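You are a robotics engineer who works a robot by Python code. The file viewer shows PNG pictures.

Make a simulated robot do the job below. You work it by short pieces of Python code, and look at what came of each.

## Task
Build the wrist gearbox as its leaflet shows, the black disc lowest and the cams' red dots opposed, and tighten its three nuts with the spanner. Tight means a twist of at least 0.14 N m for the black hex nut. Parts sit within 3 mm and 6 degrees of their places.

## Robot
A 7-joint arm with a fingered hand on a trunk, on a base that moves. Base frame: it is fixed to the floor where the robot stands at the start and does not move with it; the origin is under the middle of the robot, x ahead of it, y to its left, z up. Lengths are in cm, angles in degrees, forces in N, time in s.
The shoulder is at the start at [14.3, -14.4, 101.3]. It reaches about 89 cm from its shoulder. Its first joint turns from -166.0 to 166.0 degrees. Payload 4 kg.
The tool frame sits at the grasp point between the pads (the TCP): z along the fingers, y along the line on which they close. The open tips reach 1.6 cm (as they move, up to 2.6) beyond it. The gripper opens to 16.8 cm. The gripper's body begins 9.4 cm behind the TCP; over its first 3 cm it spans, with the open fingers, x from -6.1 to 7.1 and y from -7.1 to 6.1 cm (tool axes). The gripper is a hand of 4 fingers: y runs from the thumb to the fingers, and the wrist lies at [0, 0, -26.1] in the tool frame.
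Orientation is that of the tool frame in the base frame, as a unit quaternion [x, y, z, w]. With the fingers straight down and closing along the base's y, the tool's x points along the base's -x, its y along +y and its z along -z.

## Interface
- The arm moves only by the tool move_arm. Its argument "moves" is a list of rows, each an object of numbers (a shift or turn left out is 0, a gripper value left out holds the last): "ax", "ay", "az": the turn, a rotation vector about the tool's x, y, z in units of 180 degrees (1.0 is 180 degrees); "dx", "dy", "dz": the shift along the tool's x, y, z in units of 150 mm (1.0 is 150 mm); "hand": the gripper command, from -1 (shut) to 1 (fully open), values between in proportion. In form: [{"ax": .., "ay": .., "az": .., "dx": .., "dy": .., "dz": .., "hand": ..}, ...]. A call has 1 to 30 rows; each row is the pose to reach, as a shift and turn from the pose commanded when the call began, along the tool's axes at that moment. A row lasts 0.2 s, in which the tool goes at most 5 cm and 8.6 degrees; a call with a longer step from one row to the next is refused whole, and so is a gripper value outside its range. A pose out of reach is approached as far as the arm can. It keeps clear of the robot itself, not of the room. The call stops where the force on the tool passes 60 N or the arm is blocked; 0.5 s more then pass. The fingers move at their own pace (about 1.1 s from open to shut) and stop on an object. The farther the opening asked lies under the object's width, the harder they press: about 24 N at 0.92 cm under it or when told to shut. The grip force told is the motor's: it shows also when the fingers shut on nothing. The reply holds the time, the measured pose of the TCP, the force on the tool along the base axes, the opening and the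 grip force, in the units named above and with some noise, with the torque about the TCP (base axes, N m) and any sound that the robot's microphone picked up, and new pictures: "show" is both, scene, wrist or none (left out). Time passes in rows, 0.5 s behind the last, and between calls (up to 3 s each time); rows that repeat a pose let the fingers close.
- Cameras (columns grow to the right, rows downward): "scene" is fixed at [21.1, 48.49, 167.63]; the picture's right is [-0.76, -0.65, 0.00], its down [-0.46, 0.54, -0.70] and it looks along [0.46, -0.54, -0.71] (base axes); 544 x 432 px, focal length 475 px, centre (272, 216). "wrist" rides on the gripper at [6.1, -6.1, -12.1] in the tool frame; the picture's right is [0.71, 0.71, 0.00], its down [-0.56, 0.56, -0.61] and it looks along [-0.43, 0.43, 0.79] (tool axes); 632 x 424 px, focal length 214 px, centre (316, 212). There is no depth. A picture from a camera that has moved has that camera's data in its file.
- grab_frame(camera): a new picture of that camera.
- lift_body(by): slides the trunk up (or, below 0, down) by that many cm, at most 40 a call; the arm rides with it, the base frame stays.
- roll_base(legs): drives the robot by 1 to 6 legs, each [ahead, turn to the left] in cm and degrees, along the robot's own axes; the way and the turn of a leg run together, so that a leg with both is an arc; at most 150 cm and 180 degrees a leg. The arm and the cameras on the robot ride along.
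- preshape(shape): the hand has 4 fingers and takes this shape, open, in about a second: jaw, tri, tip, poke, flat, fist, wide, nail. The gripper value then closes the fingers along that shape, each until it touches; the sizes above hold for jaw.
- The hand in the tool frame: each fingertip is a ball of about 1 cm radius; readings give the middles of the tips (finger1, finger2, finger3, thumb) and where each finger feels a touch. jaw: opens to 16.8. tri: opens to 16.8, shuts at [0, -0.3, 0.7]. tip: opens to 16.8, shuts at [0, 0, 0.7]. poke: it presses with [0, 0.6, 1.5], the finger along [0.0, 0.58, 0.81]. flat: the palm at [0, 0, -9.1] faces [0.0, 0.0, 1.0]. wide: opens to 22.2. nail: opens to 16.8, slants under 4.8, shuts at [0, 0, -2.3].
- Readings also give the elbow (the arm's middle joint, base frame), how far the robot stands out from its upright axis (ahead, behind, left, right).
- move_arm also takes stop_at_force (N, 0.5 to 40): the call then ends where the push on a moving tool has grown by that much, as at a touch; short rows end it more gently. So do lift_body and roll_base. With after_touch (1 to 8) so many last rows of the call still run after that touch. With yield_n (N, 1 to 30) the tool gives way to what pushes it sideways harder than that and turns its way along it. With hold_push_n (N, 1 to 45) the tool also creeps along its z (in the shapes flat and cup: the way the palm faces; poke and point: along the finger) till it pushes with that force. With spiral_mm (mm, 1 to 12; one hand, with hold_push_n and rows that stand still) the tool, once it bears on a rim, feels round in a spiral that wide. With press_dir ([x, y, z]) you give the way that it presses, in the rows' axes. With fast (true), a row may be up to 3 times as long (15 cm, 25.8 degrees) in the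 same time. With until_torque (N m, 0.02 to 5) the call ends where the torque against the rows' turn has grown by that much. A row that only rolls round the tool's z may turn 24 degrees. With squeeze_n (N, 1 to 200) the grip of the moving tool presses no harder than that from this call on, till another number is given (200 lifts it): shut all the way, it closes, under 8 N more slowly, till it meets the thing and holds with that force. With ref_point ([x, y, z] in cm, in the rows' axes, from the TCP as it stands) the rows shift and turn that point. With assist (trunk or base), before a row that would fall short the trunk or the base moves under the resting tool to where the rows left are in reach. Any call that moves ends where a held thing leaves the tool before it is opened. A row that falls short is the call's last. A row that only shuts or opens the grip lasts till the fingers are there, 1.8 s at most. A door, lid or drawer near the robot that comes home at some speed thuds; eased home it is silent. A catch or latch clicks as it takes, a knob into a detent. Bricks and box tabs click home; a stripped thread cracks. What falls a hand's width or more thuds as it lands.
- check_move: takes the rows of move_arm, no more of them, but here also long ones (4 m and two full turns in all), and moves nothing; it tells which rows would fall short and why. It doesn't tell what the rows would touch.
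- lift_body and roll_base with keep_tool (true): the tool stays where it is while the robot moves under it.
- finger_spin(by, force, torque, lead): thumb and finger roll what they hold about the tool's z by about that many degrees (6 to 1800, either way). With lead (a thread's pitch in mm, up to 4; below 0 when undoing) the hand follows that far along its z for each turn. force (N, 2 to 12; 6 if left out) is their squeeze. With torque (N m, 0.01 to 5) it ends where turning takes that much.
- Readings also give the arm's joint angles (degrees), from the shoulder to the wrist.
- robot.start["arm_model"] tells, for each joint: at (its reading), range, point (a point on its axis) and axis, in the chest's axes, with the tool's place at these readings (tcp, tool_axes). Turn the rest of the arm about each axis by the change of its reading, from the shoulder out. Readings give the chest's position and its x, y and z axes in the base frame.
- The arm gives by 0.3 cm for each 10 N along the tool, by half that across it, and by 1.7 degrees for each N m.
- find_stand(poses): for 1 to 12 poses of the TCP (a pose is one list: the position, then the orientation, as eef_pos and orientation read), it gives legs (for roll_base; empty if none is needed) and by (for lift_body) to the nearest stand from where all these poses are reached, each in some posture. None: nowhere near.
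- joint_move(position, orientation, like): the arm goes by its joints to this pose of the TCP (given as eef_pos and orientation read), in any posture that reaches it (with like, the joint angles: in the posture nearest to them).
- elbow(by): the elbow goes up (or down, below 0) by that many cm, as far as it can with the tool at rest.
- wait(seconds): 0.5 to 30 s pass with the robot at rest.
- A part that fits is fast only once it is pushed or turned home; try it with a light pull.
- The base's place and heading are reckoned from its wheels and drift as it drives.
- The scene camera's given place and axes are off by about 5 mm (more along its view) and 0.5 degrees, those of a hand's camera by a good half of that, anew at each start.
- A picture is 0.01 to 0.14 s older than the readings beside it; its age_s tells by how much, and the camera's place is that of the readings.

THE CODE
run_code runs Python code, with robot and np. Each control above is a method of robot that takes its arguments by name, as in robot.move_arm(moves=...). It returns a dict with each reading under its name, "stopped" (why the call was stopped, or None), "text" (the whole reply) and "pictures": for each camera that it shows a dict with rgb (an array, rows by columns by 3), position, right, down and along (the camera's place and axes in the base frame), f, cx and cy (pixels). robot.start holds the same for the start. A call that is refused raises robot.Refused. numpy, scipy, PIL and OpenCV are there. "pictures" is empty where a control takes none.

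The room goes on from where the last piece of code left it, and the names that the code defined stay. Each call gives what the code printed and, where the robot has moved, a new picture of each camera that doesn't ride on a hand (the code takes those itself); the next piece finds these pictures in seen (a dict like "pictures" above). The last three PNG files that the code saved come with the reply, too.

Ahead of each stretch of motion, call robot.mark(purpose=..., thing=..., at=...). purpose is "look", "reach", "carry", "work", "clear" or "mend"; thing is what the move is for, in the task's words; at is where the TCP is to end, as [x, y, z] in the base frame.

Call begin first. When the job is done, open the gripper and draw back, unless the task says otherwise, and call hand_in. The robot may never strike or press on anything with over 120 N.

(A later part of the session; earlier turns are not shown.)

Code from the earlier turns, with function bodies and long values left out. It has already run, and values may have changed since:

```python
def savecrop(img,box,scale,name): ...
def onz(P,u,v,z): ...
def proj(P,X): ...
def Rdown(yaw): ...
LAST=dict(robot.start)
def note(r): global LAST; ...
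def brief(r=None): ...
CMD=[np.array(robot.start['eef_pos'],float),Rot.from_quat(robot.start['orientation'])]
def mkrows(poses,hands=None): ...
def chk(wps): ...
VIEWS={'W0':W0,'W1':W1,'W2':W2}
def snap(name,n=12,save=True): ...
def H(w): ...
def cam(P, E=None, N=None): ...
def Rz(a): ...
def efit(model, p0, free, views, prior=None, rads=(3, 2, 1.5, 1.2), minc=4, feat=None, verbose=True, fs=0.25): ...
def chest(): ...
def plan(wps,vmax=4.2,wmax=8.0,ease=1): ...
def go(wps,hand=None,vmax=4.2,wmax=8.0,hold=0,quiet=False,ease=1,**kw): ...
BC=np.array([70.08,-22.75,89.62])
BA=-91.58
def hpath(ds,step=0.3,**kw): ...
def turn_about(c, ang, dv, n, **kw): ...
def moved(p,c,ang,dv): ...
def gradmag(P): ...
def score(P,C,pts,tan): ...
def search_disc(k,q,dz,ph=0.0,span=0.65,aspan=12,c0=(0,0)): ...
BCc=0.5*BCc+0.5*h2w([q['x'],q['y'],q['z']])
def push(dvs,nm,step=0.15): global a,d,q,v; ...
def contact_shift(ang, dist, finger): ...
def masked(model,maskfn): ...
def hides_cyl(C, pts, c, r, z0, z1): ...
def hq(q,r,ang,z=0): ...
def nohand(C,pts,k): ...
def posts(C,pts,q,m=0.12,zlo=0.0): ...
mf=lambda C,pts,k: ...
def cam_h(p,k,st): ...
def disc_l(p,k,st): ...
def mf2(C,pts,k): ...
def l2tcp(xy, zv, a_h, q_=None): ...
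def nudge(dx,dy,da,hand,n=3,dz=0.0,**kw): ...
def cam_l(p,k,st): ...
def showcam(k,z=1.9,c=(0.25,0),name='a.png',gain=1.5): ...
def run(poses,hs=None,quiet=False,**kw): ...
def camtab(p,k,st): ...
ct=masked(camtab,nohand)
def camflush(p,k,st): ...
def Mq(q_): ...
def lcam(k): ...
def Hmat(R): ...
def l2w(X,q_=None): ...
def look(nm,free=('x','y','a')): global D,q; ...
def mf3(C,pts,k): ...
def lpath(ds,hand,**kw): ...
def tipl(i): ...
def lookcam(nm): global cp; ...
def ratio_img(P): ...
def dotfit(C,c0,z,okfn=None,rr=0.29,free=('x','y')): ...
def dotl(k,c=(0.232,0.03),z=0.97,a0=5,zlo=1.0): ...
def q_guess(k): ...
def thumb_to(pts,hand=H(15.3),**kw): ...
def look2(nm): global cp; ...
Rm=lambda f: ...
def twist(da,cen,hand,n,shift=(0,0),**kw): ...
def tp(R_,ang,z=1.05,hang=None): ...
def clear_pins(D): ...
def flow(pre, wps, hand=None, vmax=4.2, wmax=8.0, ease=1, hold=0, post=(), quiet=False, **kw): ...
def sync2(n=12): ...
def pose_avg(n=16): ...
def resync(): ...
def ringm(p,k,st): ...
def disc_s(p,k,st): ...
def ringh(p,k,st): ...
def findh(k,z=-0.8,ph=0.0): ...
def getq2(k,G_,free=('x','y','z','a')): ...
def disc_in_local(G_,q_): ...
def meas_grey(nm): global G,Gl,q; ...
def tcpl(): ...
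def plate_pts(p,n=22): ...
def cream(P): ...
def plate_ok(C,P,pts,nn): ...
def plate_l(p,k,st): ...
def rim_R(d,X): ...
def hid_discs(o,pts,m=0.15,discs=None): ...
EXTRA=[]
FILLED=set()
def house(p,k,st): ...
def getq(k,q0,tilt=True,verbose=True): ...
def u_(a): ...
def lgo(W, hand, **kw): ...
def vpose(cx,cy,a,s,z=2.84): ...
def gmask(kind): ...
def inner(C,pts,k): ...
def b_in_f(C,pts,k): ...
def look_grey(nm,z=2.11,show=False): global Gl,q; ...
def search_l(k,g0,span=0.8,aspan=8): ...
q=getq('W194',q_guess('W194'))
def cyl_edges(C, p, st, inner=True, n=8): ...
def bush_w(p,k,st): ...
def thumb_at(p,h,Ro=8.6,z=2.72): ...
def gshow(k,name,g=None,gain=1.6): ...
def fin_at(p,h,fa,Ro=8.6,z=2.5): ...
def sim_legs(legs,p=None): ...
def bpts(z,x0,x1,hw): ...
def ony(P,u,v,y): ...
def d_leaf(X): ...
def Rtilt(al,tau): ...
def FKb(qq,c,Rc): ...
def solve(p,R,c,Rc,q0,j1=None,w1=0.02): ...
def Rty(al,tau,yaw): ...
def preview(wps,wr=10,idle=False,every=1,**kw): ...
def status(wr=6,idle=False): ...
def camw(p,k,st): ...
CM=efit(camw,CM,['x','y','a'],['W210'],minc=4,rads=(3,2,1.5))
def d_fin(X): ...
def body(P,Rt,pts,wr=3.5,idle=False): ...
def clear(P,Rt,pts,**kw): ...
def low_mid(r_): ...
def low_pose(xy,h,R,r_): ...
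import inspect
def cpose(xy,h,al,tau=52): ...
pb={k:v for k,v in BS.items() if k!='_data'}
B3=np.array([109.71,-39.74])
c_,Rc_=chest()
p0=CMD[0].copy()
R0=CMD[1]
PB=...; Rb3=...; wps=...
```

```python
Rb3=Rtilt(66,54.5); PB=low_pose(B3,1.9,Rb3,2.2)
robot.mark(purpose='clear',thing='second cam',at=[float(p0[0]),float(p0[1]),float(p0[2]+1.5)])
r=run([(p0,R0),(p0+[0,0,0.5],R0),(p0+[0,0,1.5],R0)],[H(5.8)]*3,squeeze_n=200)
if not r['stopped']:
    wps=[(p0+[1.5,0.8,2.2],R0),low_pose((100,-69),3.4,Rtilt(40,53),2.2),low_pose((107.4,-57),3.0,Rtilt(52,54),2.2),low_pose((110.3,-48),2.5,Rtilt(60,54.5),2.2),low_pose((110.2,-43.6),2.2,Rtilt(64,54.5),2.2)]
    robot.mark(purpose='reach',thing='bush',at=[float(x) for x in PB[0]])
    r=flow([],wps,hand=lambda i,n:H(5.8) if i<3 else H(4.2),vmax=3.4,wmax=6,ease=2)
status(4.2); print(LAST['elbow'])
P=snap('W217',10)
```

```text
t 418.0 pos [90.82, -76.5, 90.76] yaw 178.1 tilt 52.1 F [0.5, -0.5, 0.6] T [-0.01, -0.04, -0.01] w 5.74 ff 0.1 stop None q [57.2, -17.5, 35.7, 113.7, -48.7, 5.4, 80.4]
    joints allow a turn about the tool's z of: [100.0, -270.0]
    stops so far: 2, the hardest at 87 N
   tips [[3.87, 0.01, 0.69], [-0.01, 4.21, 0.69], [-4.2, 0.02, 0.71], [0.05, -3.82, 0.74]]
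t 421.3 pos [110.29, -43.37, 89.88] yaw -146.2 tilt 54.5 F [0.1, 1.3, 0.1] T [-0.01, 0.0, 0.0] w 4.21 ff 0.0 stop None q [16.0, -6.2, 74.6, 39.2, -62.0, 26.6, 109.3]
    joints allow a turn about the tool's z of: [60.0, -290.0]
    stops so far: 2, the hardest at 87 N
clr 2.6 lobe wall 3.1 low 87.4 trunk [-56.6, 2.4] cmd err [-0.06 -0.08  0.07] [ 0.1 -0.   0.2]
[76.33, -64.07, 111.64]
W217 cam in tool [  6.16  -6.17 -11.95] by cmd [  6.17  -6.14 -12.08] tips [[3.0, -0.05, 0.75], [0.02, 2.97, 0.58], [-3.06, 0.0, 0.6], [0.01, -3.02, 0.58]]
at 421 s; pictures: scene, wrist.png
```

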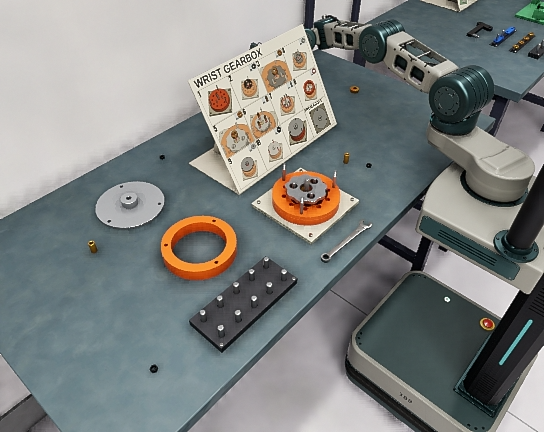

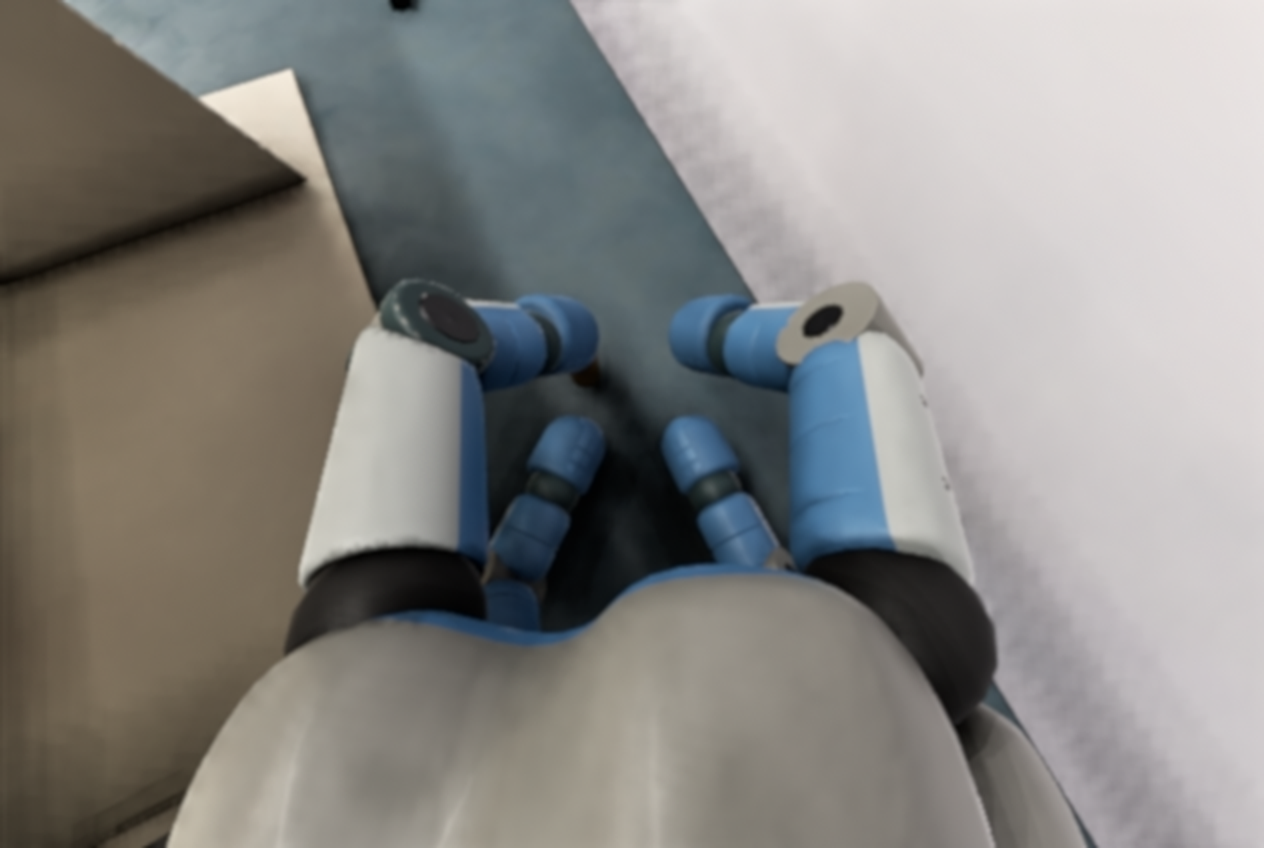

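```python
C=cam(VIEWS['W217']); print('foot seen',onz(C,586/2,374/2,85.95+0.1), 'pred',proj(C,np.array([B3[0],B3[1],85.95]))*2)
def bp(f,l,h,R=Rb3): return low_pose(B3+(Rz(66)@np.array([f,l,0]))[:2],h,R,2.2)
poses=[low_pose((110.0,-43.15),2.15,Rtilt(64.4,54.5),2.2),bp(-2.6,-1.1,2.1,Rtilt(65,54.5)),bp(-1.9,-0.45,2.0,Rtilt(65.6,54.5)),bp(-1.3,-0.12,1.95),bp(-0.7,0,1.9),bp(-0.25,0,1.9),bp(0,0,1.9)]
c_,Rc_=chest(); qq=np.array(LAST['joint angles'])
for p_,R_ in poses:
    qq,e=solve(p_,R_,c_,Rc_,qq,w1=0.01); dl_,dw,S=clear(*FKb(qq,c_,Rc_),wr=4.2)
    tp=np.array([p_+R_.apply(t) for t in LAST['fingertips']])
    print(p_.round(2),qq.round(0),'e %.2f clr %.1f %s'%(e,dl_.min(),S[dl_.argmin()][2]),'tips to axis',np.linalg.norm(tp[:,:2]-B3,axis=1).round(2),(tp[:,2]-85.95).round(2))
```

```text
foot seen [109.75 -39.8   86.05] pred [584.88 374.13]
[110.15 -42.83  89.76] [ 16.  -7.  74.  41. -61.  26. 108.] e 0.00 clr 2.2 lobe tips to axis [3.89 5.1  3.4  0.97] [5.13 1.78 1.7  5.22]
[109.81 -42.25  89.71] [ 16.  -7.  73.  43. -61.  26. 107.] e 0.00 clr 1.7 lobe tips to axis [3.25 4.41 3.17 1.11] [5.08 1.73 1.65 5.17]
[109.49 -41.34  89.61] [ 16.  -8.  72.  45. -60.  25. 106.] e 0.00 clr 1.2 lobe tips to axis [2.57 3.45 2.87 1.67] [4.98 1.63 1.55 5.07]
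[109.43 -40.66  89.56] [ 16.  -9.  72.  45. -60.  25. 106.] e 0.00 clr 1.0 lobe tips to axis [2.39 2.8  2.67 2.15] [4.93 1.58 1.5  5.02]
[109.57 -40.06  89.51] [ 16. -10.  73.  44. -59.  25. 107.] e 0.00 clr 1.1 lobe tips to axis [2.58 2.38 2.44 2.53] [4.88 1.53 1.45 4.97]
[109.75 -39.65  89.51] [ 16. -10.  73.  42. -59.  25. 108.] e 0.00 clr 1.2 lobe tips to axis [2.86 2.21 2.26 2.8 ] [4.88 1.53 1.45 4.97]
[109.85 -39.42  89.51] [ 16. -10.  74.  41. -59.  25. 108.] e 0.00 clr 1.4 lobe tips to axis [3.04 2.15 2.2  2.97] [4.88 1.53 1.45 4.97]
at 421 s; pictures: none, as the robot has not moved
```

```python
r=run(poses,None,stop_at_force=4)
status(4.2)
P=snap('W218',10,save=False); savecrop(P['rgb'],(256,140,376,260),8,'crop.png')
```

```text
t 423.4 pos [109.66, -39.33, 89.74] yaw -143.8 tilt 54.7 F [-0.1, -0.3, -0.6] T [0.0, -0.03, 0.01] w 4.21 ff 0.1 stop None q [14.3, -8.1, 73.6, 41.5, -60.3, 25.5, 108.3]
    joints allow a turn about the tool's z of: [60.0, -300.0]
    stops so far: 2, the hardest at 87 N
   tips [[3.0, -0.05, 0.75], [0.02, 2.97, 0.58], [-3.06, 0.0, 0.6], [0.01, -3.02, 0.58]]
clr 1.4 link5 wall 3.5 low 87.2 trunk [-56.6, 2.4] cmd err [-0.19  0.09  0.23] [ 0.4 -0.1  0. ]
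W218 cam in tool [  6.13  -6.01 -11.91] by cmd [  6.13  -6.22 -12.07] tips [[3.0, -0.05, 0.75], [0.02, 2.97, 0.58], [-3.06, 0.0, 0.6], [0.01, -3.02, 0.58]]
at 423 s; pictures: scene, crop.png
```

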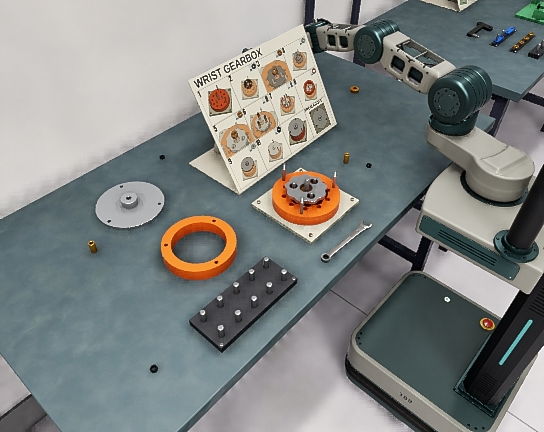

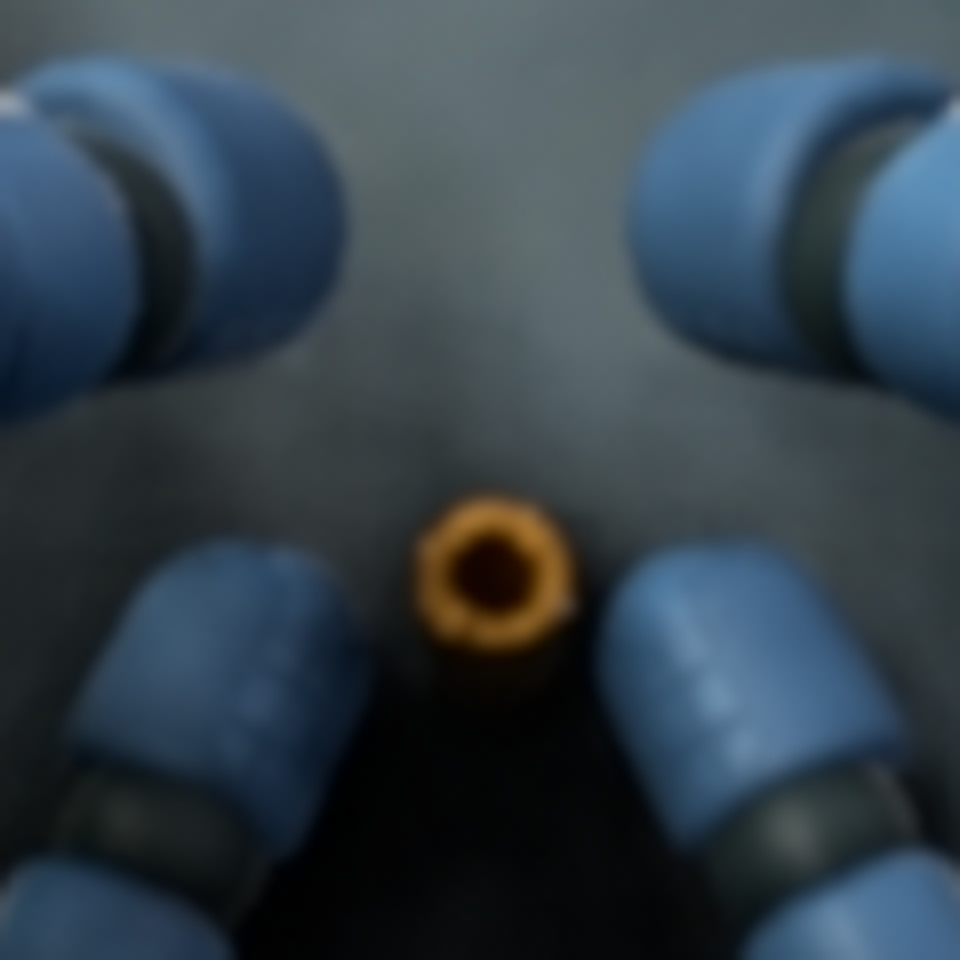

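```python
C=cam(VIEWS['W218']); pa,Ra,_=pose_avg(1)
g=onz(C,256+495/8-0.5,140+574/8-0.5,88.62); pb.update(x=g[0],y=g[1]); print(g)
m=pa+Ra.apply(low_mid(2.15)); print('mid at contact',m,'bush-mid',Rz(-66)@(g-m))
print(proj(C,m),proj(C,np.array([g[0],g[1],m[2]])), [proj(C,pa+Ra.apply(t)) for t in LAST['fingertips']])
```

```text
[109.76 -39.63  88.62]
mid at contact [109.64 -39.57  87.95] bush-mid [-0.   -0.14  0.67]
[315.5  213.73] [317.33 213.77] [array([347.09, 169.45]), array([342.75, 220.24]), array([287.71, 220.84]), array([282.98, 170.84])]
at 423 s; pictures: none, as the robot has not moved
```

```python
p0=CMD[0]+Rz(66)@np.array([0.03,-0.10,0]); 
r=run([(p0,Rb3)]*3,[-1]*3,squeeze_n=4)
r=note(robot.wait(seconds=1.0)); brief(); print(r['fingertips'])
P=snap('W219',8,save=False); savecrop(P['rgb'],(256,140,376,260),8,'crop.png')
```

```text
t 424.5 pos [109.67, -39.38, 89.75] yaw -143.8 tilt 54.7 F [0.1, 0.5, 0.2] T [-0.01, 0.01, -0.03] w 1.78 ff 0.1 stop None q [14.3, -8.1, 73.6, 41.6, -60.3, 25.4, 108.2]
    mean force: [0.12, -0.06, -0.08]
    touch: [-, [-0.49, 1.41, 0.81], [-1.57, 0.59, 0.71], -]
    joints allow a turn about the tool's z of: [60.0, -300.0]
    stops so far: 2, the hardest at 87 N
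   tips [[1.83, 0.05, 0.73], [-0.06, 1.98, 0.66], [-2.06, 0.0, 0.7], [0.0, -1.82, 0.65]]
t 425.6 pos [109.67, -39.38, 89.75] yaw -143.8 tilt 54.7 F [0.1, 0.0, 0.0] T [-0.03, 0.02, -0.02] w 0.71 ff 3.9 stop None q [14.3, -8.1, 73.6, 41.6, -60.3, 25.4, 108.2]
    mean force: [-0.19, -0.16, -0.03]
    touch: [-, [-0.51, 1.39, 0.72], [-1.42, 0.56, 0.64], -]
    stops so far: 2, the hardest at 87 N
[[1.1, -0.01, 0.69], [0.04, 1.92, 0.54], [-1.98, 0.04, 0.64], [0.03, -0.92, 0.67]]
W219 cam in tool [  6.12  -6.02 -11.92] by cmd [  6.05  -6.25 -12.14] tips [[1.1, -0.01, 0.69], [0.04, 1.92, 0.54], [-1.98, 0.04, 0.64], [0.03, -0.92, 0.67]]
at 427 s; pictures: scene, crop.png
```

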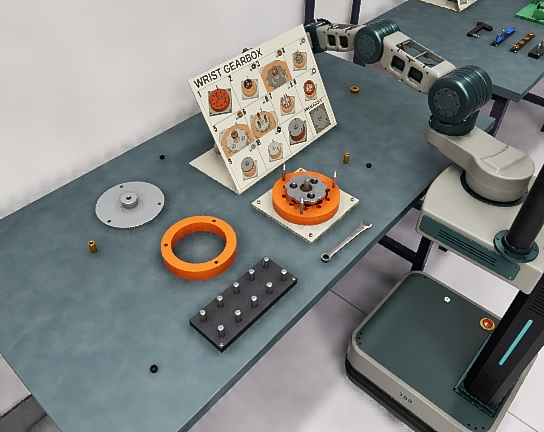

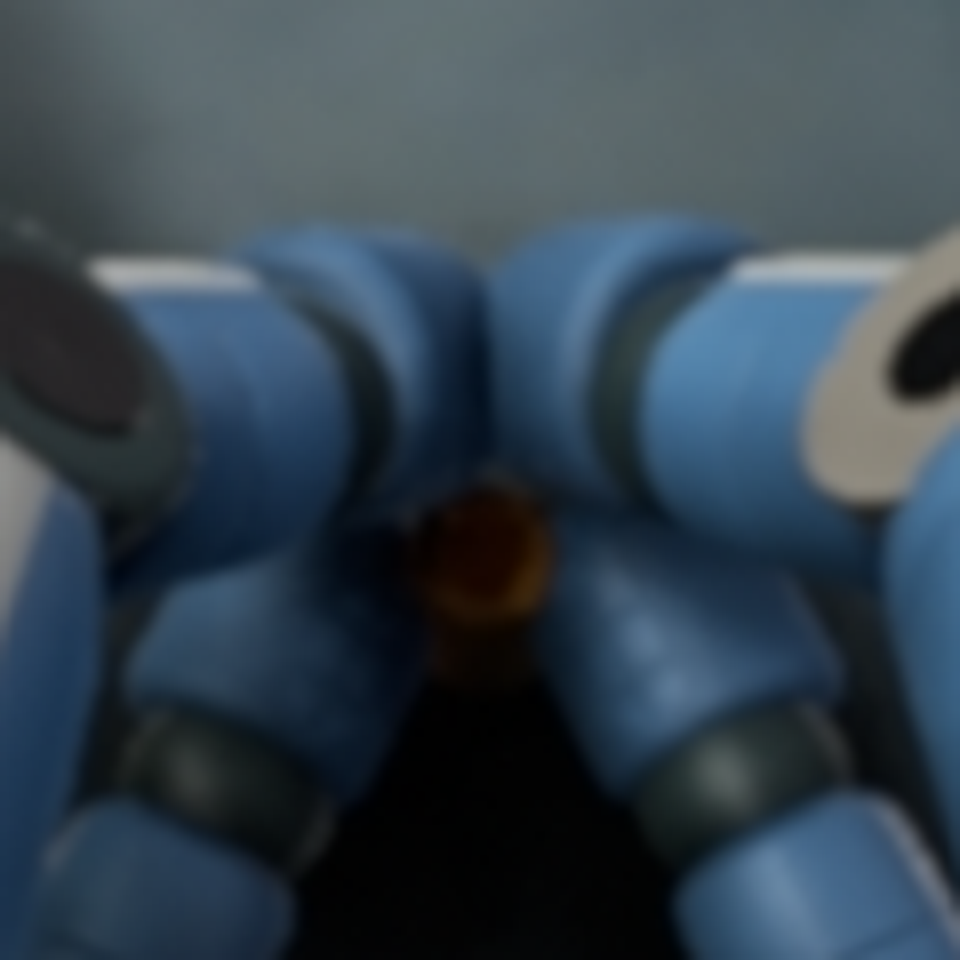

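```python
p0=CMD[0].copy()
Rs3=Rtilt(40,54.5-3); 
wps=[low_pose((110.4,-44),2.7,Rtilt(63,54.5),2.2),low_pose((110.2,-49),2.7,Rtilt(59,54.5),2.2),low_pose((106.5,-59),2.7,Rtilt(50,53),2.2),low_pose((98,-70),2.45,Rs3,2.2)]
robot.mark(purpose='carry',thing='bush',at=[float(x) for x in wps[-1][0]])
pre=[(p0+[0,0,0.2],Rb3),(p0+[0.05,-0.2,0.5],Rb3),(p0+[0.2,-1.0,0.7],Rtilt(65.5,54.5))]
r=flow(pre,wps,hand=-1,vmax=2.6,wmax=5,ease=2)
print(LAST['fingertips'])
P=snap('W220',8,save=True); savecrop(P['rgb']*1.5 if False else np.clip(P['rgb']*1.4,0,255),(256,140,376,260),8,'crop.png')
```

```text
t 430.7 pos [98.22, -69.7, 90.1] yaw -171.4 tilt 51.7 F [0.7, -0.5, 0.1] T [0.0, -0.03, -0.03] w 0.65 ff 4.4 stop None q [48.9, -19.3, 45.2, 95.6, -49.4, 11.5, 86.3]
    touch: [-, [-0.53, 1.4, 0.7], [-1.57, 0.47, 0.6], -]
    joints allow a turn about the tool's z of: [90.0, -280.0]
    stops so far: 2, the hardest at 87 N
[[1.1, -0.01, 0.69], [0.04, 1.92, 0.54], [-1.98, 0.04, 0.64], [0.03, -0.92, 0.67]]
W220 cam in tool [  6.21  -6.16 -11.9 ] by cmd [  6.12  -6.19 -12.02] tips [[1.1, -0.01, 0.69], [0.04, 1.92, 0.54], [-1.98, 0.04, 0.64], [0.03, -0.92, 0.67]]
at 432 s; pictures: scene, wrist.png, crop.png
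```

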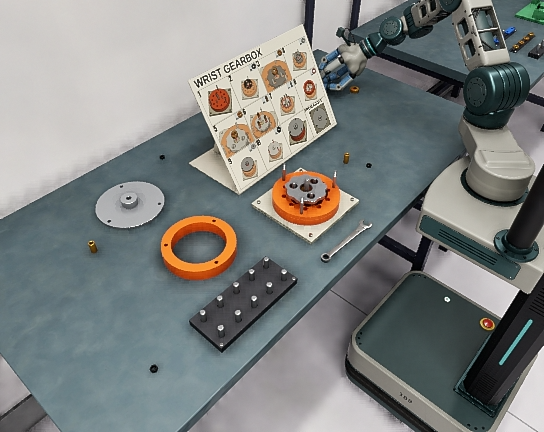

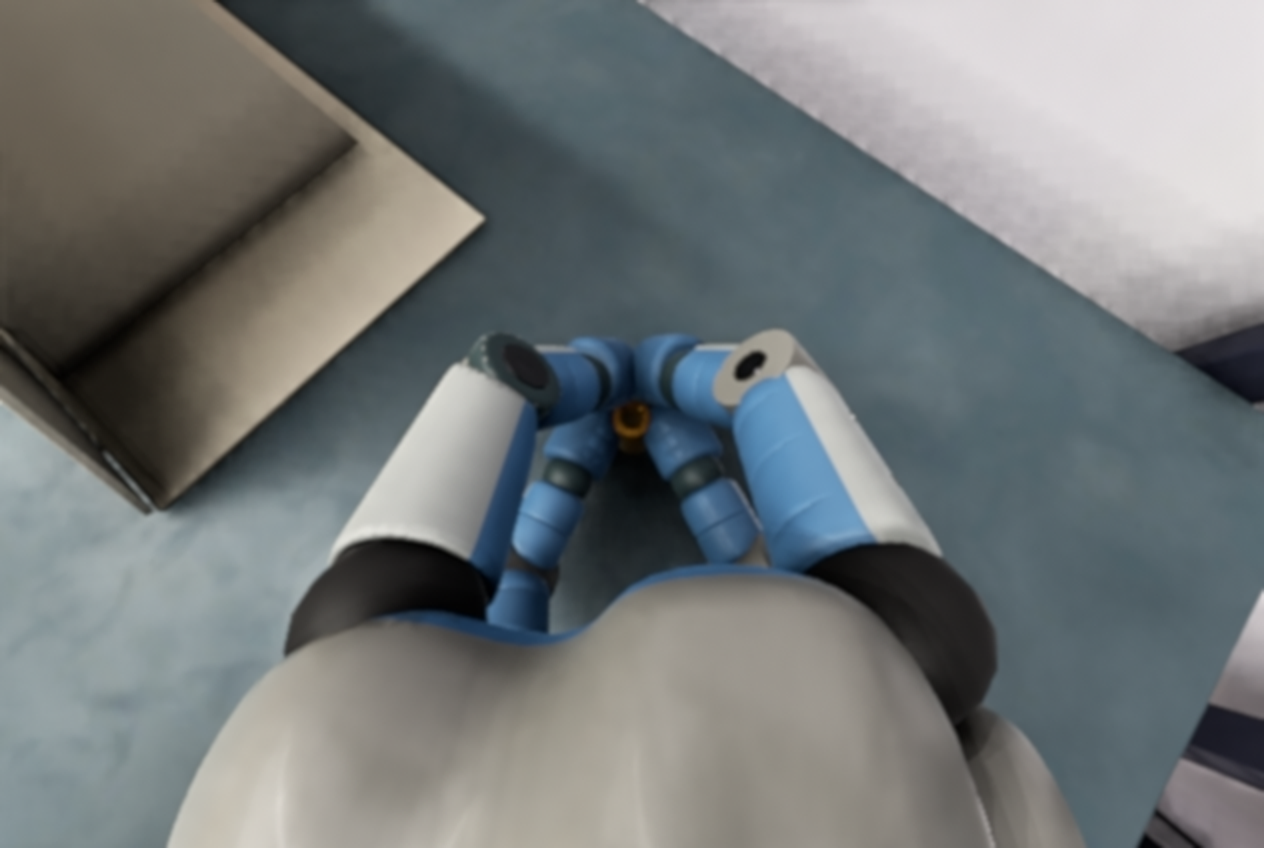

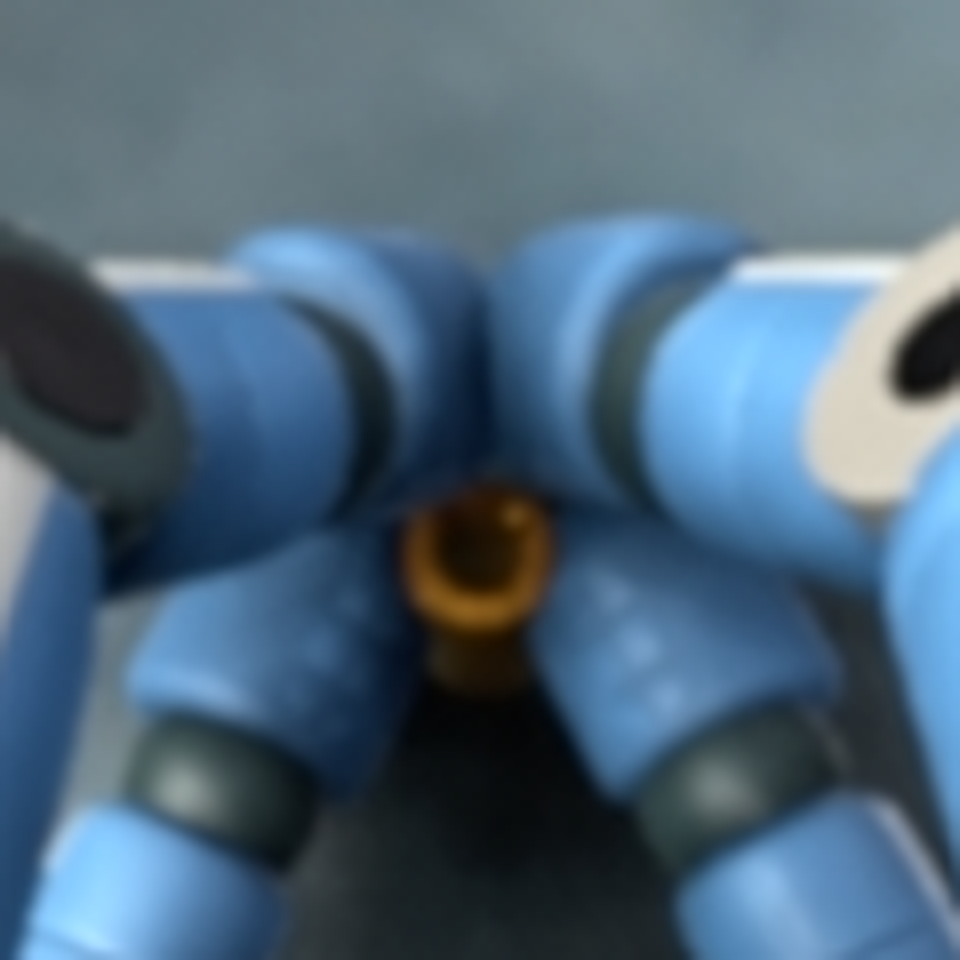

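```python
Rs=Rtilt(40,58.5)
robot.mark(purpose='carry',thing='bush',at=[float(x) for x in low_pose((98,-70),1.9,Rs,2.2)[0]])
poses=[low_pose((98,-70),h,Rtilt(40,t),2.2) for h,t in [(2.4,54),(2.33,56.5),(2.25,58.5),(2.15,58.5),(2.07,58.5),(2.0,58.5),(1.93,58.5),(1.86,58.5),(1.8,58.5),(1.73,58.5),(1.66,58.5),(1.6,58.5)]]
r=run(poses,[-1]*len(poses),stop_at_force=1.5)
status(2)
P=snap('W221',8,save=False); savecrop(np.clip(P['rgb']*1.4,0,255),(256,140,376,260),8,'crop.png')
pa,Ra,_=pose_avg(1); print('mid',pa+Ra.apply(low_mid(2.0))-[0,0,85.95])
```

```text
t 434.9 pos [98.18, -69.68, 89.52] yaw -168.0 tilt 58.0 F [-0.5, 0.3, 0.7] T [0.0, 0.03, 0.01] w 0.65 ff 4.1 stop stopped in row 12: the force on the tool changed by as much as was asked; the commanded pose now lies on the row's line, as far along as the tool got q [50.7, -18.6, 50.1, 95.7, -55.0, 5.8, 82.0]
    touch: [-, [-0.6, 1.42, 0.73], [-1.51, 0.44, 0.65], -]
    joints allow a turn about the tool's z of: [90.0, -280.0]
    stops so far: 2, the hardest at 87 N
    stopped in row 12: the force on the tool changed by as much as was asked; the commanded pose now lies on the row's line, as far along as the tool got
   tips [[1.1, -0.01, 0.69], [0.04, 1.92, 0.54], [-1.98, 0.04, 0.64], [0.03, -0.92, 0.67]]
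clr 10.9 knuckle wall 17.2 low 87.1 trunk [-56.7, 2.3] cmd err [0. 0. 0.] [0. 0. 0.]
W221 cam in tool [  5.97  -6.03 -12.  ] by cmd [  5.97  -6.03 -12.  ] tips [[1.1, -0.01, 0.69], [0.04, 1.92, 0.54], [-1.98, 0.04, 0.64], [0.03, -0.92, 0.67]]
mid [ 98.   -69.74   1.84]
at 437 s; pictures: scene, crop.png
```

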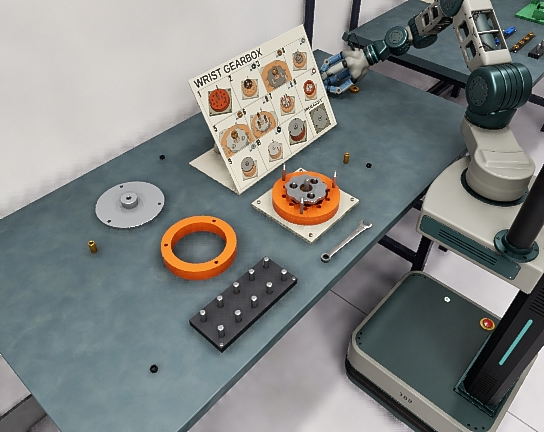

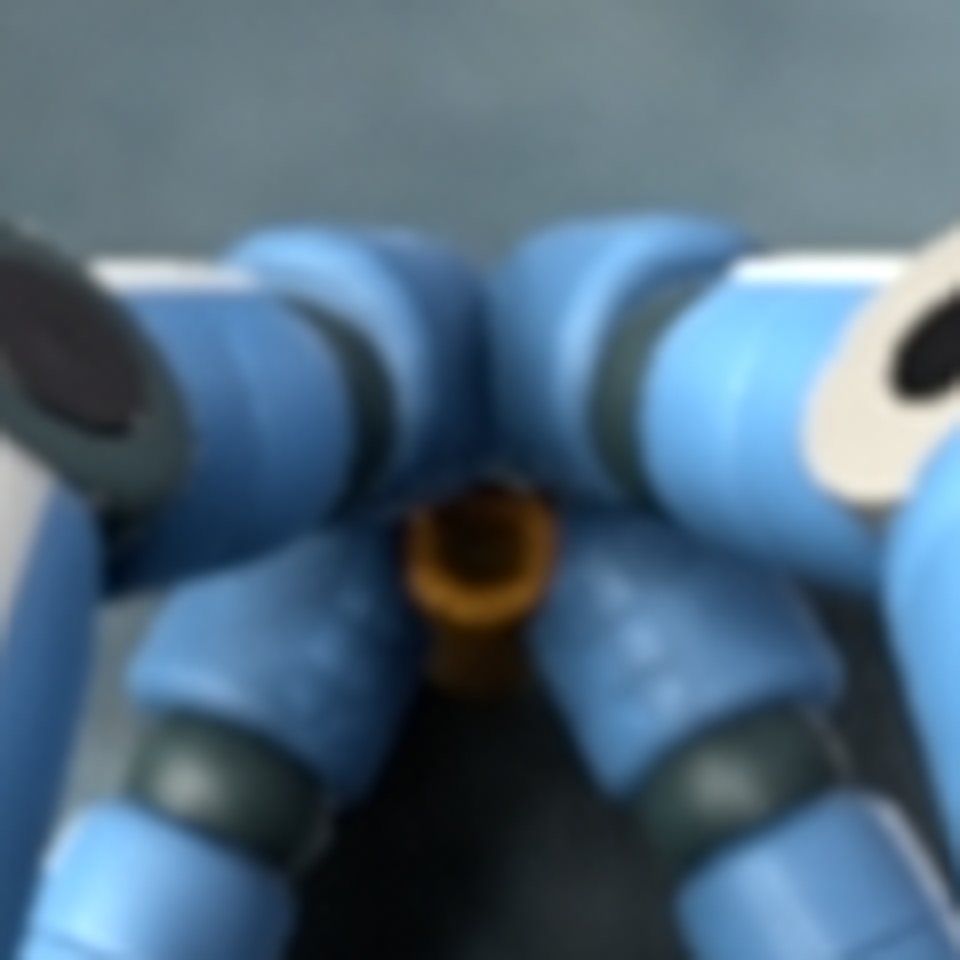

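```python
p0=CMD[0].copy(); R0=CMD[1]
robot.mark(purpose='clear',thing='bush',at=[float(p0[0]),float(p0[1]),float(p0[2]+6)])
r=run([(p0,R0),(p0,R0),(p0+[0,0,0.15],R0)],[H(2.5),H(3.0),H(4.0)])
P=snap('W222',8,save=False); savecrop(np.clip(P['rgb']*1.4,0,255),(256,140,376,260),8,'crop.png')
```

```text
t 438.5 pos [98.17, -69.87, 89.64] yaw -167.5 tilt 58.6 F [-0.4, -0.5, 0.2] T [-0.01, 0.0, -0.01] w 3.8 ff 0.0 stop None q [50.8, -18.5, 50.2, 95.7, -55.5, 5.6, 81.9]
    joints allow a turn about the tool's z of: [90.0, -280.0]
    stops so far: 2, the hardest at 87 N
   tips [[2.89, 0.01, 0.66], [0.0, 2.9, 0.66], [-2.91, 0.03, 0.7], [-0.02, -2.88, 0.71]]
W222 cam in tool [  6.08  -6.15 -12.1 ] by cmd [  6.06  -5.87 -12.28] tips [[2.89, 0.01, 0.66], [0.0, 2.9, 0.66], [-2.91, 0.03, 0.7], [-0.02, -2.88, 0.71]]
at 439 s; pictures: scene, crop.png
```

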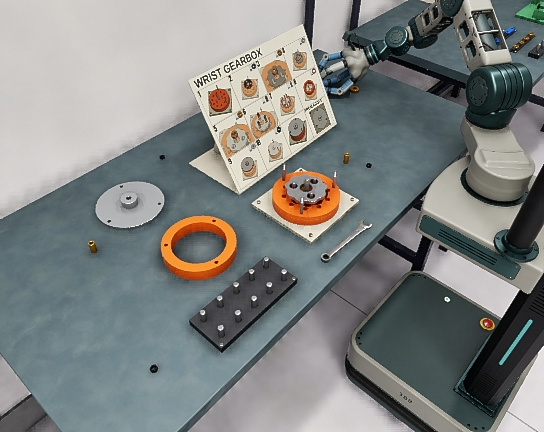

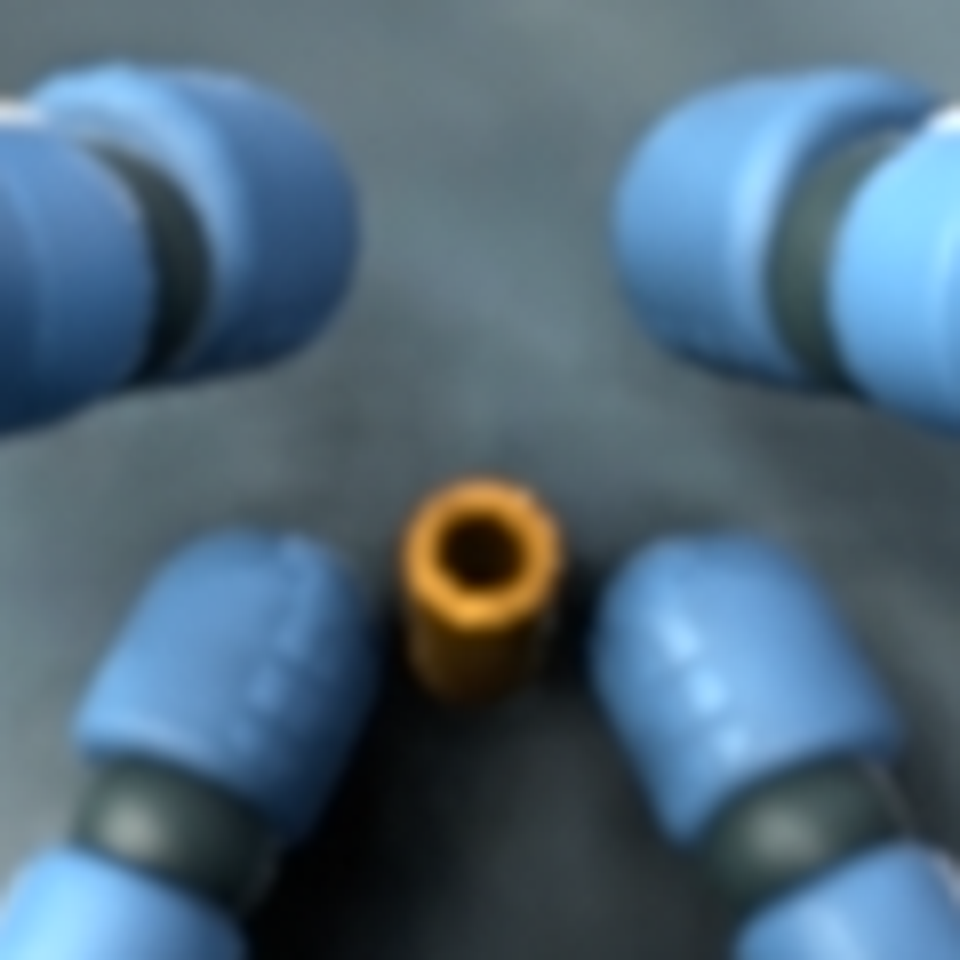

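```python
C=cam(VIEWS['W222']); g=onz(C,256+482/8-0.5,140+552/8-0.5,88.62); pb.update(x=g[0],y=g[1]); BS3=efit(bush_w,pb,['x','y'],['W222'])
p0=CMD[0].copy(); R0=CMD[1]
wps=[(p0+[-0.6,-0.5,3.5],Rtilt(38,56)),((94,-73.5,96),Rty(15,36,-165)),((91,-76,96.5),Rty(0,14,-120)),((90,-77,95.5),Rdown(-89))]
preview(wps,wr=5,vmax=3.6,wmax=8)
ps=plan(wps,3.6,8,2); r=robot.check_move(moves=mkrows(ps)); print(len(ps),r['text'])
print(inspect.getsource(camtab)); print({k:v for k,v in ct.items() if k!='_data'})
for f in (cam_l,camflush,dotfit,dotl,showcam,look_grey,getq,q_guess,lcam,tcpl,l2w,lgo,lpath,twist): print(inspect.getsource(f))
```

```text
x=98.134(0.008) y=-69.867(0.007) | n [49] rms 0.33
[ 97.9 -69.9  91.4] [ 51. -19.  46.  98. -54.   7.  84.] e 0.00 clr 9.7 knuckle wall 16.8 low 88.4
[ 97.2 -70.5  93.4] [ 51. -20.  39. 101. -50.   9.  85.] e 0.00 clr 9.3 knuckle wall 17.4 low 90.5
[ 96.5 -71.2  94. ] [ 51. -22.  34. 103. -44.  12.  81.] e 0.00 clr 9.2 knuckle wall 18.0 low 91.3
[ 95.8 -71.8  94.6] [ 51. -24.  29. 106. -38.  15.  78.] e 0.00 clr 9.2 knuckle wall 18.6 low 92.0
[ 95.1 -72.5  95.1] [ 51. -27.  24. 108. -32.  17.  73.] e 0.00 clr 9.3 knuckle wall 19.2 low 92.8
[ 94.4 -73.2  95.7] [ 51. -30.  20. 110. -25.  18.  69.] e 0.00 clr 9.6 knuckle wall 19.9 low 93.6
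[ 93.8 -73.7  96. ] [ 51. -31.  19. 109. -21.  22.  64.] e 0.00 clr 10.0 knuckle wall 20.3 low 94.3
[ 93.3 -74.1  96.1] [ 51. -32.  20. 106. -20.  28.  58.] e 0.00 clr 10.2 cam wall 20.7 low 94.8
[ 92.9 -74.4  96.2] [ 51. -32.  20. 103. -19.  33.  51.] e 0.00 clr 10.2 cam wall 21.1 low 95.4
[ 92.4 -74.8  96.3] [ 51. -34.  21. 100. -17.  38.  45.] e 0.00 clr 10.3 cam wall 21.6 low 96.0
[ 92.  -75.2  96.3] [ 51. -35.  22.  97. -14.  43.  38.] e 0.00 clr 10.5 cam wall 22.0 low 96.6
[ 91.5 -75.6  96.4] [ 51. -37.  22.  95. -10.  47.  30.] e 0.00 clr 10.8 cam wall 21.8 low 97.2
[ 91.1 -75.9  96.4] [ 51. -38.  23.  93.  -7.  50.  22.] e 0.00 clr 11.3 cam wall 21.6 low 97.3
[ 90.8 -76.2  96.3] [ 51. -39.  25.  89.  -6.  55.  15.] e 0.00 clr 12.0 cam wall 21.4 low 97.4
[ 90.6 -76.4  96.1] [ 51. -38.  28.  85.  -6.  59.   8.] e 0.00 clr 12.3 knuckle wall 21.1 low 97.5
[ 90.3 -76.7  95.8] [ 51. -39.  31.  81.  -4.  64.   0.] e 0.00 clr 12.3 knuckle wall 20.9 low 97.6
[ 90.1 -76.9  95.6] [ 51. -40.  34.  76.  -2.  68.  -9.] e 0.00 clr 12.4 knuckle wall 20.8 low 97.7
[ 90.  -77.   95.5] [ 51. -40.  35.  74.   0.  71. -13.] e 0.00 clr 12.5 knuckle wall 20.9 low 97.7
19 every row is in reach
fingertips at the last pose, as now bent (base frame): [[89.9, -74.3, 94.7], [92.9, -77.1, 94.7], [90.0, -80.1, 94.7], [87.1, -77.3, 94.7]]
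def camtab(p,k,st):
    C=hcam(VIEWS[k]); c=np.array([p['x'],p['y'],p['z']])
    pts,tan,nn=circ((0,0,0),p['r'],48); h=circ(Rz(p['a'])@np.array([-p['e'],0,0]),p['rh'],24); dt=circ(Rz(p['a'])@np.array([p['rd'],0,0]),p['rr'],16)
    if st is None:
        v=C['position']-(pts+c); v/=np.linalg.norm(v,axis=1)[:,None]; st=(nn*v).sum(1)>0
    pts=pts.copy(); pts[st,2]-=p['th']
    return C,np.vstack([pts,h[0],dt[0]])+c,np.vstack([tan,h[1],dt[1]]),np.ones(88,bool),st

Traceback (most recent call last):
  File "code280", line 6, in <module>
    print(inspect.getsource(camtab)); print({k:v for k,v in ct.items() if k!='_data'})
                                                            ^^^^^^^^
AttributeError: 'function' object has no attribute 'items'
at 439 s; pictures: scene
```

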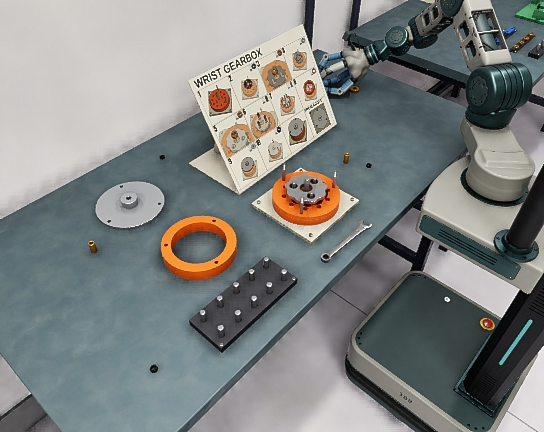

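```python
print('BCc',BCc,'BC',BC,'BA',BA,'EXTRA',EXTRA,'FILLED',FILLED)
print({k:(round(float(v),3) if np.isscalar(v) else v) for k,v in q.items() if k!='_data'})
```

```text
BCc [ 69.95 -22.78  89.82] BC [ 70.08 -22.75  89.62] BA -91.58 EXTRA [] FILLED set()
{'R': 5.5, 'rh': 0.565, 'Ro': 8.26, 'sc': 1.0, 'tx': -0.426, 'ty': -0.115, 'x': -2.719, 'y': -2.06, 'z': -9.511, 'a': -15.195}
at 439 s; pictures: none, as the robot has not moved
```

```python
BC_old=BCc.copy(); BCc=np.array([68.2,-23.1,89.82])
robot.mark(purpose='reach',thing='second cam',at=[90,-77,87.8])
pre=[(p0+[0,0,0.8],R0),(p0+[-0.2,-0.15,2.2],Rtilt(39.5,58))]
r=flow(pre,wps,hand=None,vmax=3.6,wmax=8,ease=1)
if not r['stopped']:
    r=note(robot.preshape(shape='tip')); brief()
P=snap('W223',10)
C=cam(P); uv=proj(C,np.array([90,-77,86.95])); print(uv*2)
```

```text
t 442.7 pos [89.94, -77.32, 95.22] yaw -88.5 tilt 0.8 F [0.1, -0.3, 0.3] T [0.01, 0.04, 0.01] w 3.84 ff 0.0 stop None q [42.2, -27.8, 31.9, 79.6, -2.1, 68.4, -15.5]
    joints allow a turn about the tool's z of: [200.0, -160.0]
    stops so far: 2, the hardest at 87 N
t 443.6 pos [89.94, -77.31, 95.22] yaw -88.7 tilt 0.7 F [-0.9, 0.2, -0.1] T [0.04, 0.03, 0.01] w 16.75 ff 0.2 stop None q [42.2, -27.9, 31.9, 79.7, -1.9, 68.3, -15.4]
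    stops so far: 2, the hardest at 87 N
W223 cam in tool [  6.28  -6.05 -12.18] by cmd [  5.8   -6.22 -11.93] tips [[11.64, 0.0, -0.5], [-0.01, 9.22, 0.69], [-11.49, 0.04, -0.5], [0.01, -9.3, 0.72]]
[631.19 307.42]
at 444 s; pictures: scene, wrist.png
```

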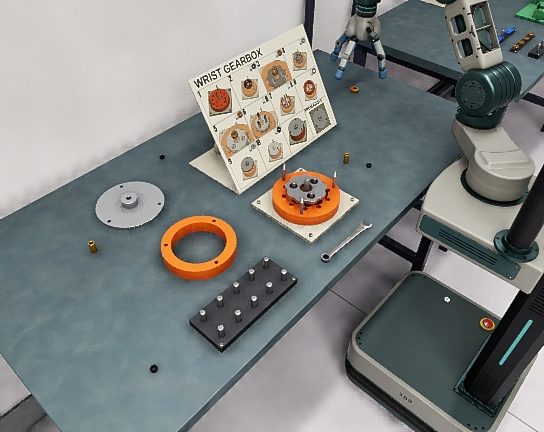

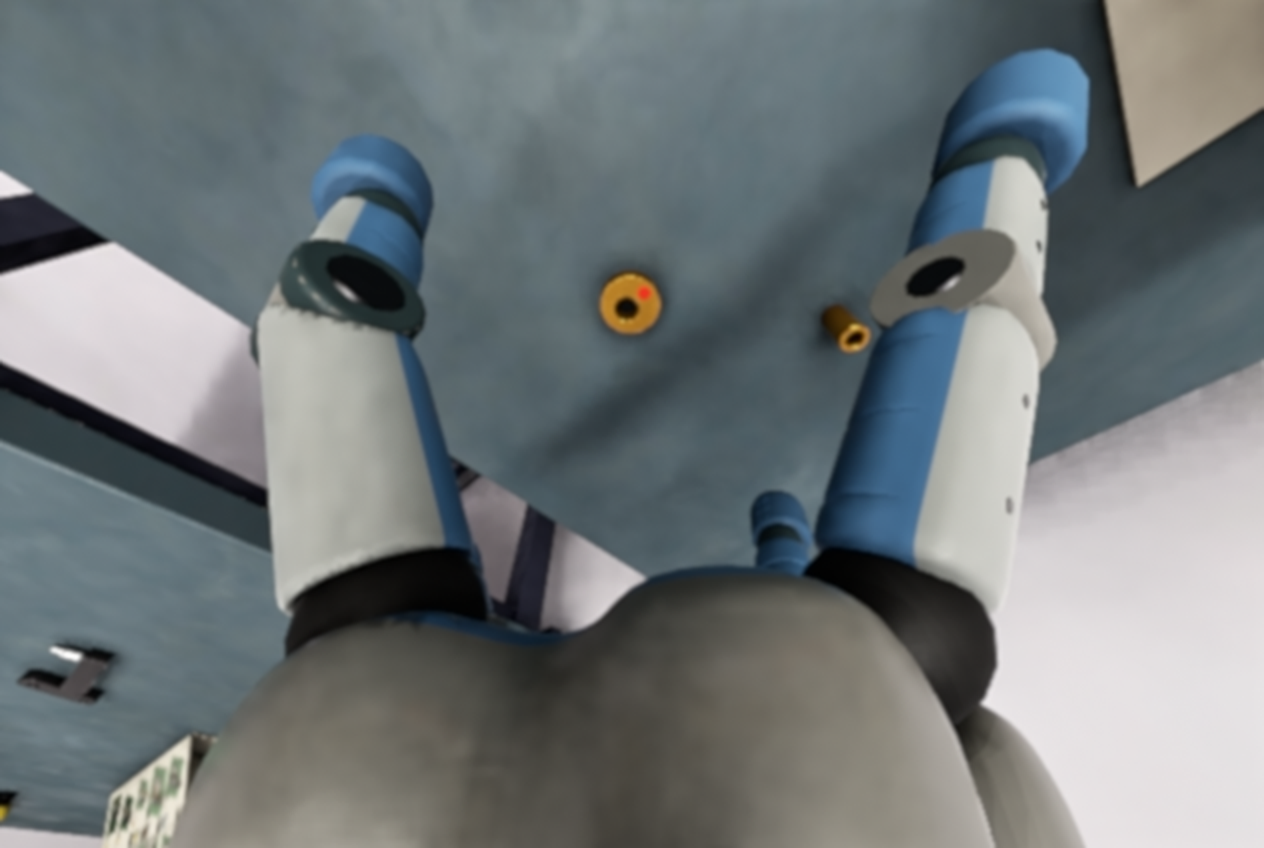

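```python
g=onz(C,631/2,304/2,86.95)
CM=efit(camw,dict({k:v for k,v in CM.items() if k!='_data'},x=g[0],y=g[1],z=86.95,a=92),['x','y','a'],['W223'])
yw=CM['a']-180
print(yw)
r=go([((CM['x'],CM['y'],89.3),Rdown(yw))],hand=H(4.0),vmax=2.5,ease=1,squeeze_n=200)
status(4,True)
P=snap('W224',12,save=False); savecrop(P['rgb'],(236,120,396,280),6,'crop.png')
c2=efit(camtab,dict({k:v for k,v in CM.items() if k!='_data'},x=0,y=0,z=86.95-89.3,a=180),['x','y','z','a'],['W224'],rads=(6,4,2,1.5,1.2))
```

```text
x=89.843(0.006) y=-76.972(0.006) a=89.017(0.737) | n [72] rms 0.19
-90.98314743189954
t 444.9 pos [89.79, -77.22, 89.15] yaw -90.5 tilt 0.2 F [-0.9, 0.1, 0.3] T [-0.02, -0.04, -0.01] w 8.85 ff 0.0 stop None q [44.8, -31.9, 37.4, 83.8, -0.3, 58.7, -13.8]
    joints allow a turn about the tool's z of: [190.0, -160.0]
    stops so far: 2, the hardest at 87 N
clr 7.6 idle wall 21.3 low 89.3 trunk [-56.7, 2.3] cmd err [-0.05 -0.25 -0.15] [-0.2  0.2 -0.5]
W224 cam in tool [  6.16  -6.03 -12.04] by cmd [  5.83  -6.16 -11.89] tips [[12.47, 0.0, -1.25], [-0.01, 5.48, 0.73], [-12.39, 0.01, -1.15], [-0.07, -5.22, 0.77]]
x=-0.145(0.021) y=-0.016(0.022) z=-2.210(0.047) a=179.549(0.545) | n [72] rms 0.20
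at 445 s; pictures: scene, crop.png
```

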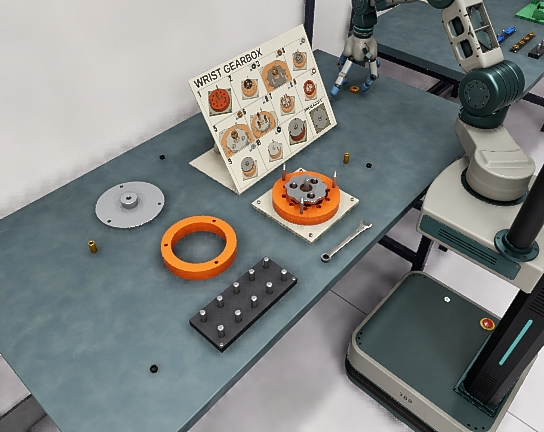

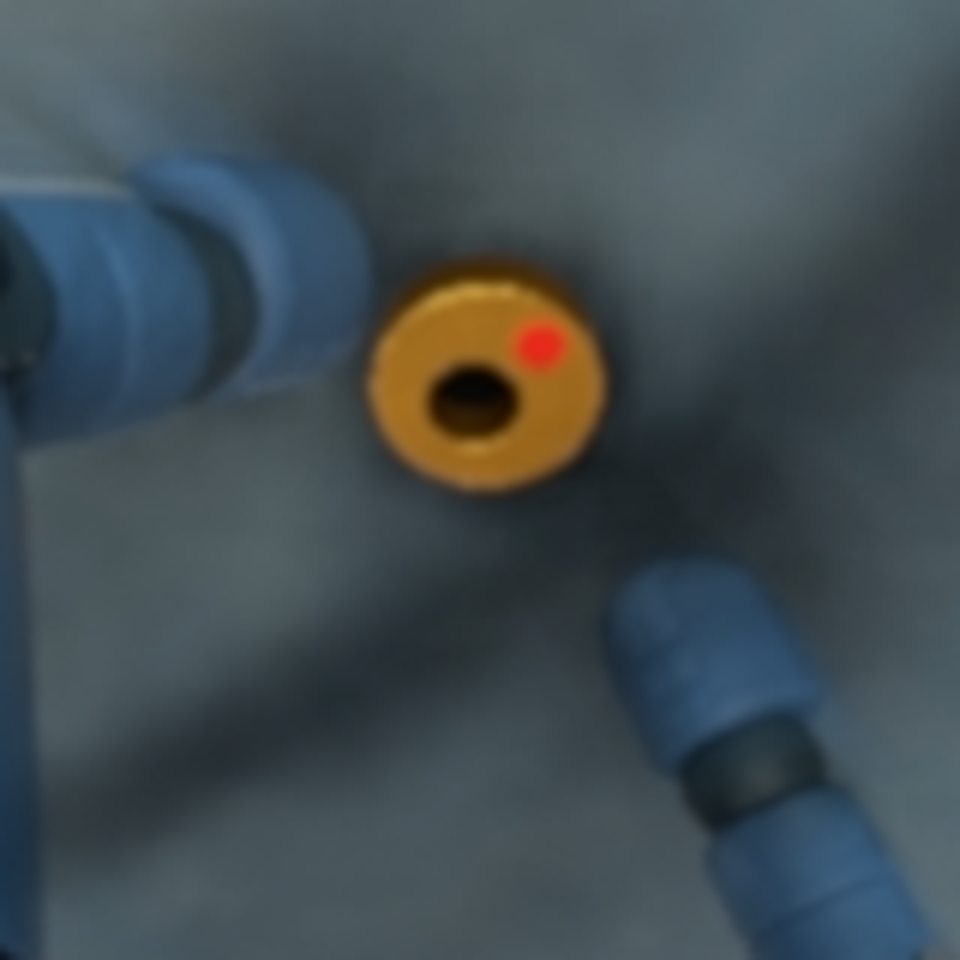

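```python
p0=CMD[0].copy(); R0=CMD[1]; d=Hmat(R0)@np.array([-0.145,-0.016,0])
robot.mark(purpose='reach',thing='second cam',at=[float(p0[0]+d[0]),float(p0[1]+d[1]),87.8])
r=run([(p0+d+[0,0,-z],R0) for z in (0.4,0.8,1.1)],[H(4.0)]*3)
P=snap('W225',12,save=False)
c2=efit(masked(camtab,nohand),dict({k:v for k,v in CM.items() if k!='_data'},x=0,y=0,z=-1.1,a=180),['x','y','z','a'],['W225'],rads=(3,2,1.5,1.2))
savecrop(P['rgb'],(236,120,396,280),6,'crop.png')
```

```text
t 446.5 pos [89.83, -76.88, 88.04] yaw -90.4 tilt 0.2 F [-0.1, 0.1, 0.0] T [0.02, -0.01, -0.02] w 3.9 ff 0.1 stop None q [44.8, -32.1, 38.4, 84.7, -0.3, 56.8, -13.5]
    joints allow a turn about the tool's z of: [190.0, -160.0]
    stops so far: 2, the hardest at 87 N
   tips [[12.4, -0.02, -1.3], [0.04, 2.99, 0.77], [-12.4, 0.01, -1.31], [0.07, -2.93, 0.67]]
W225 cam in tool [  6.14  -6.01 -11.86] by cmd [  5.99  -6.1  -11.7 ] tips [[12.4, -0.02, -1.3], [0.04, 2.99, 0.77], [-12.4, 0.01, -1.31], [0.07, -2.93, 0.67]]
x=0.028(0.021) y=-0.053(0.022) z=-0.970(0.042) a=179.632(0.557) | n [69] rms 0.20
at 446 s; pictures: scene, crop.png
```

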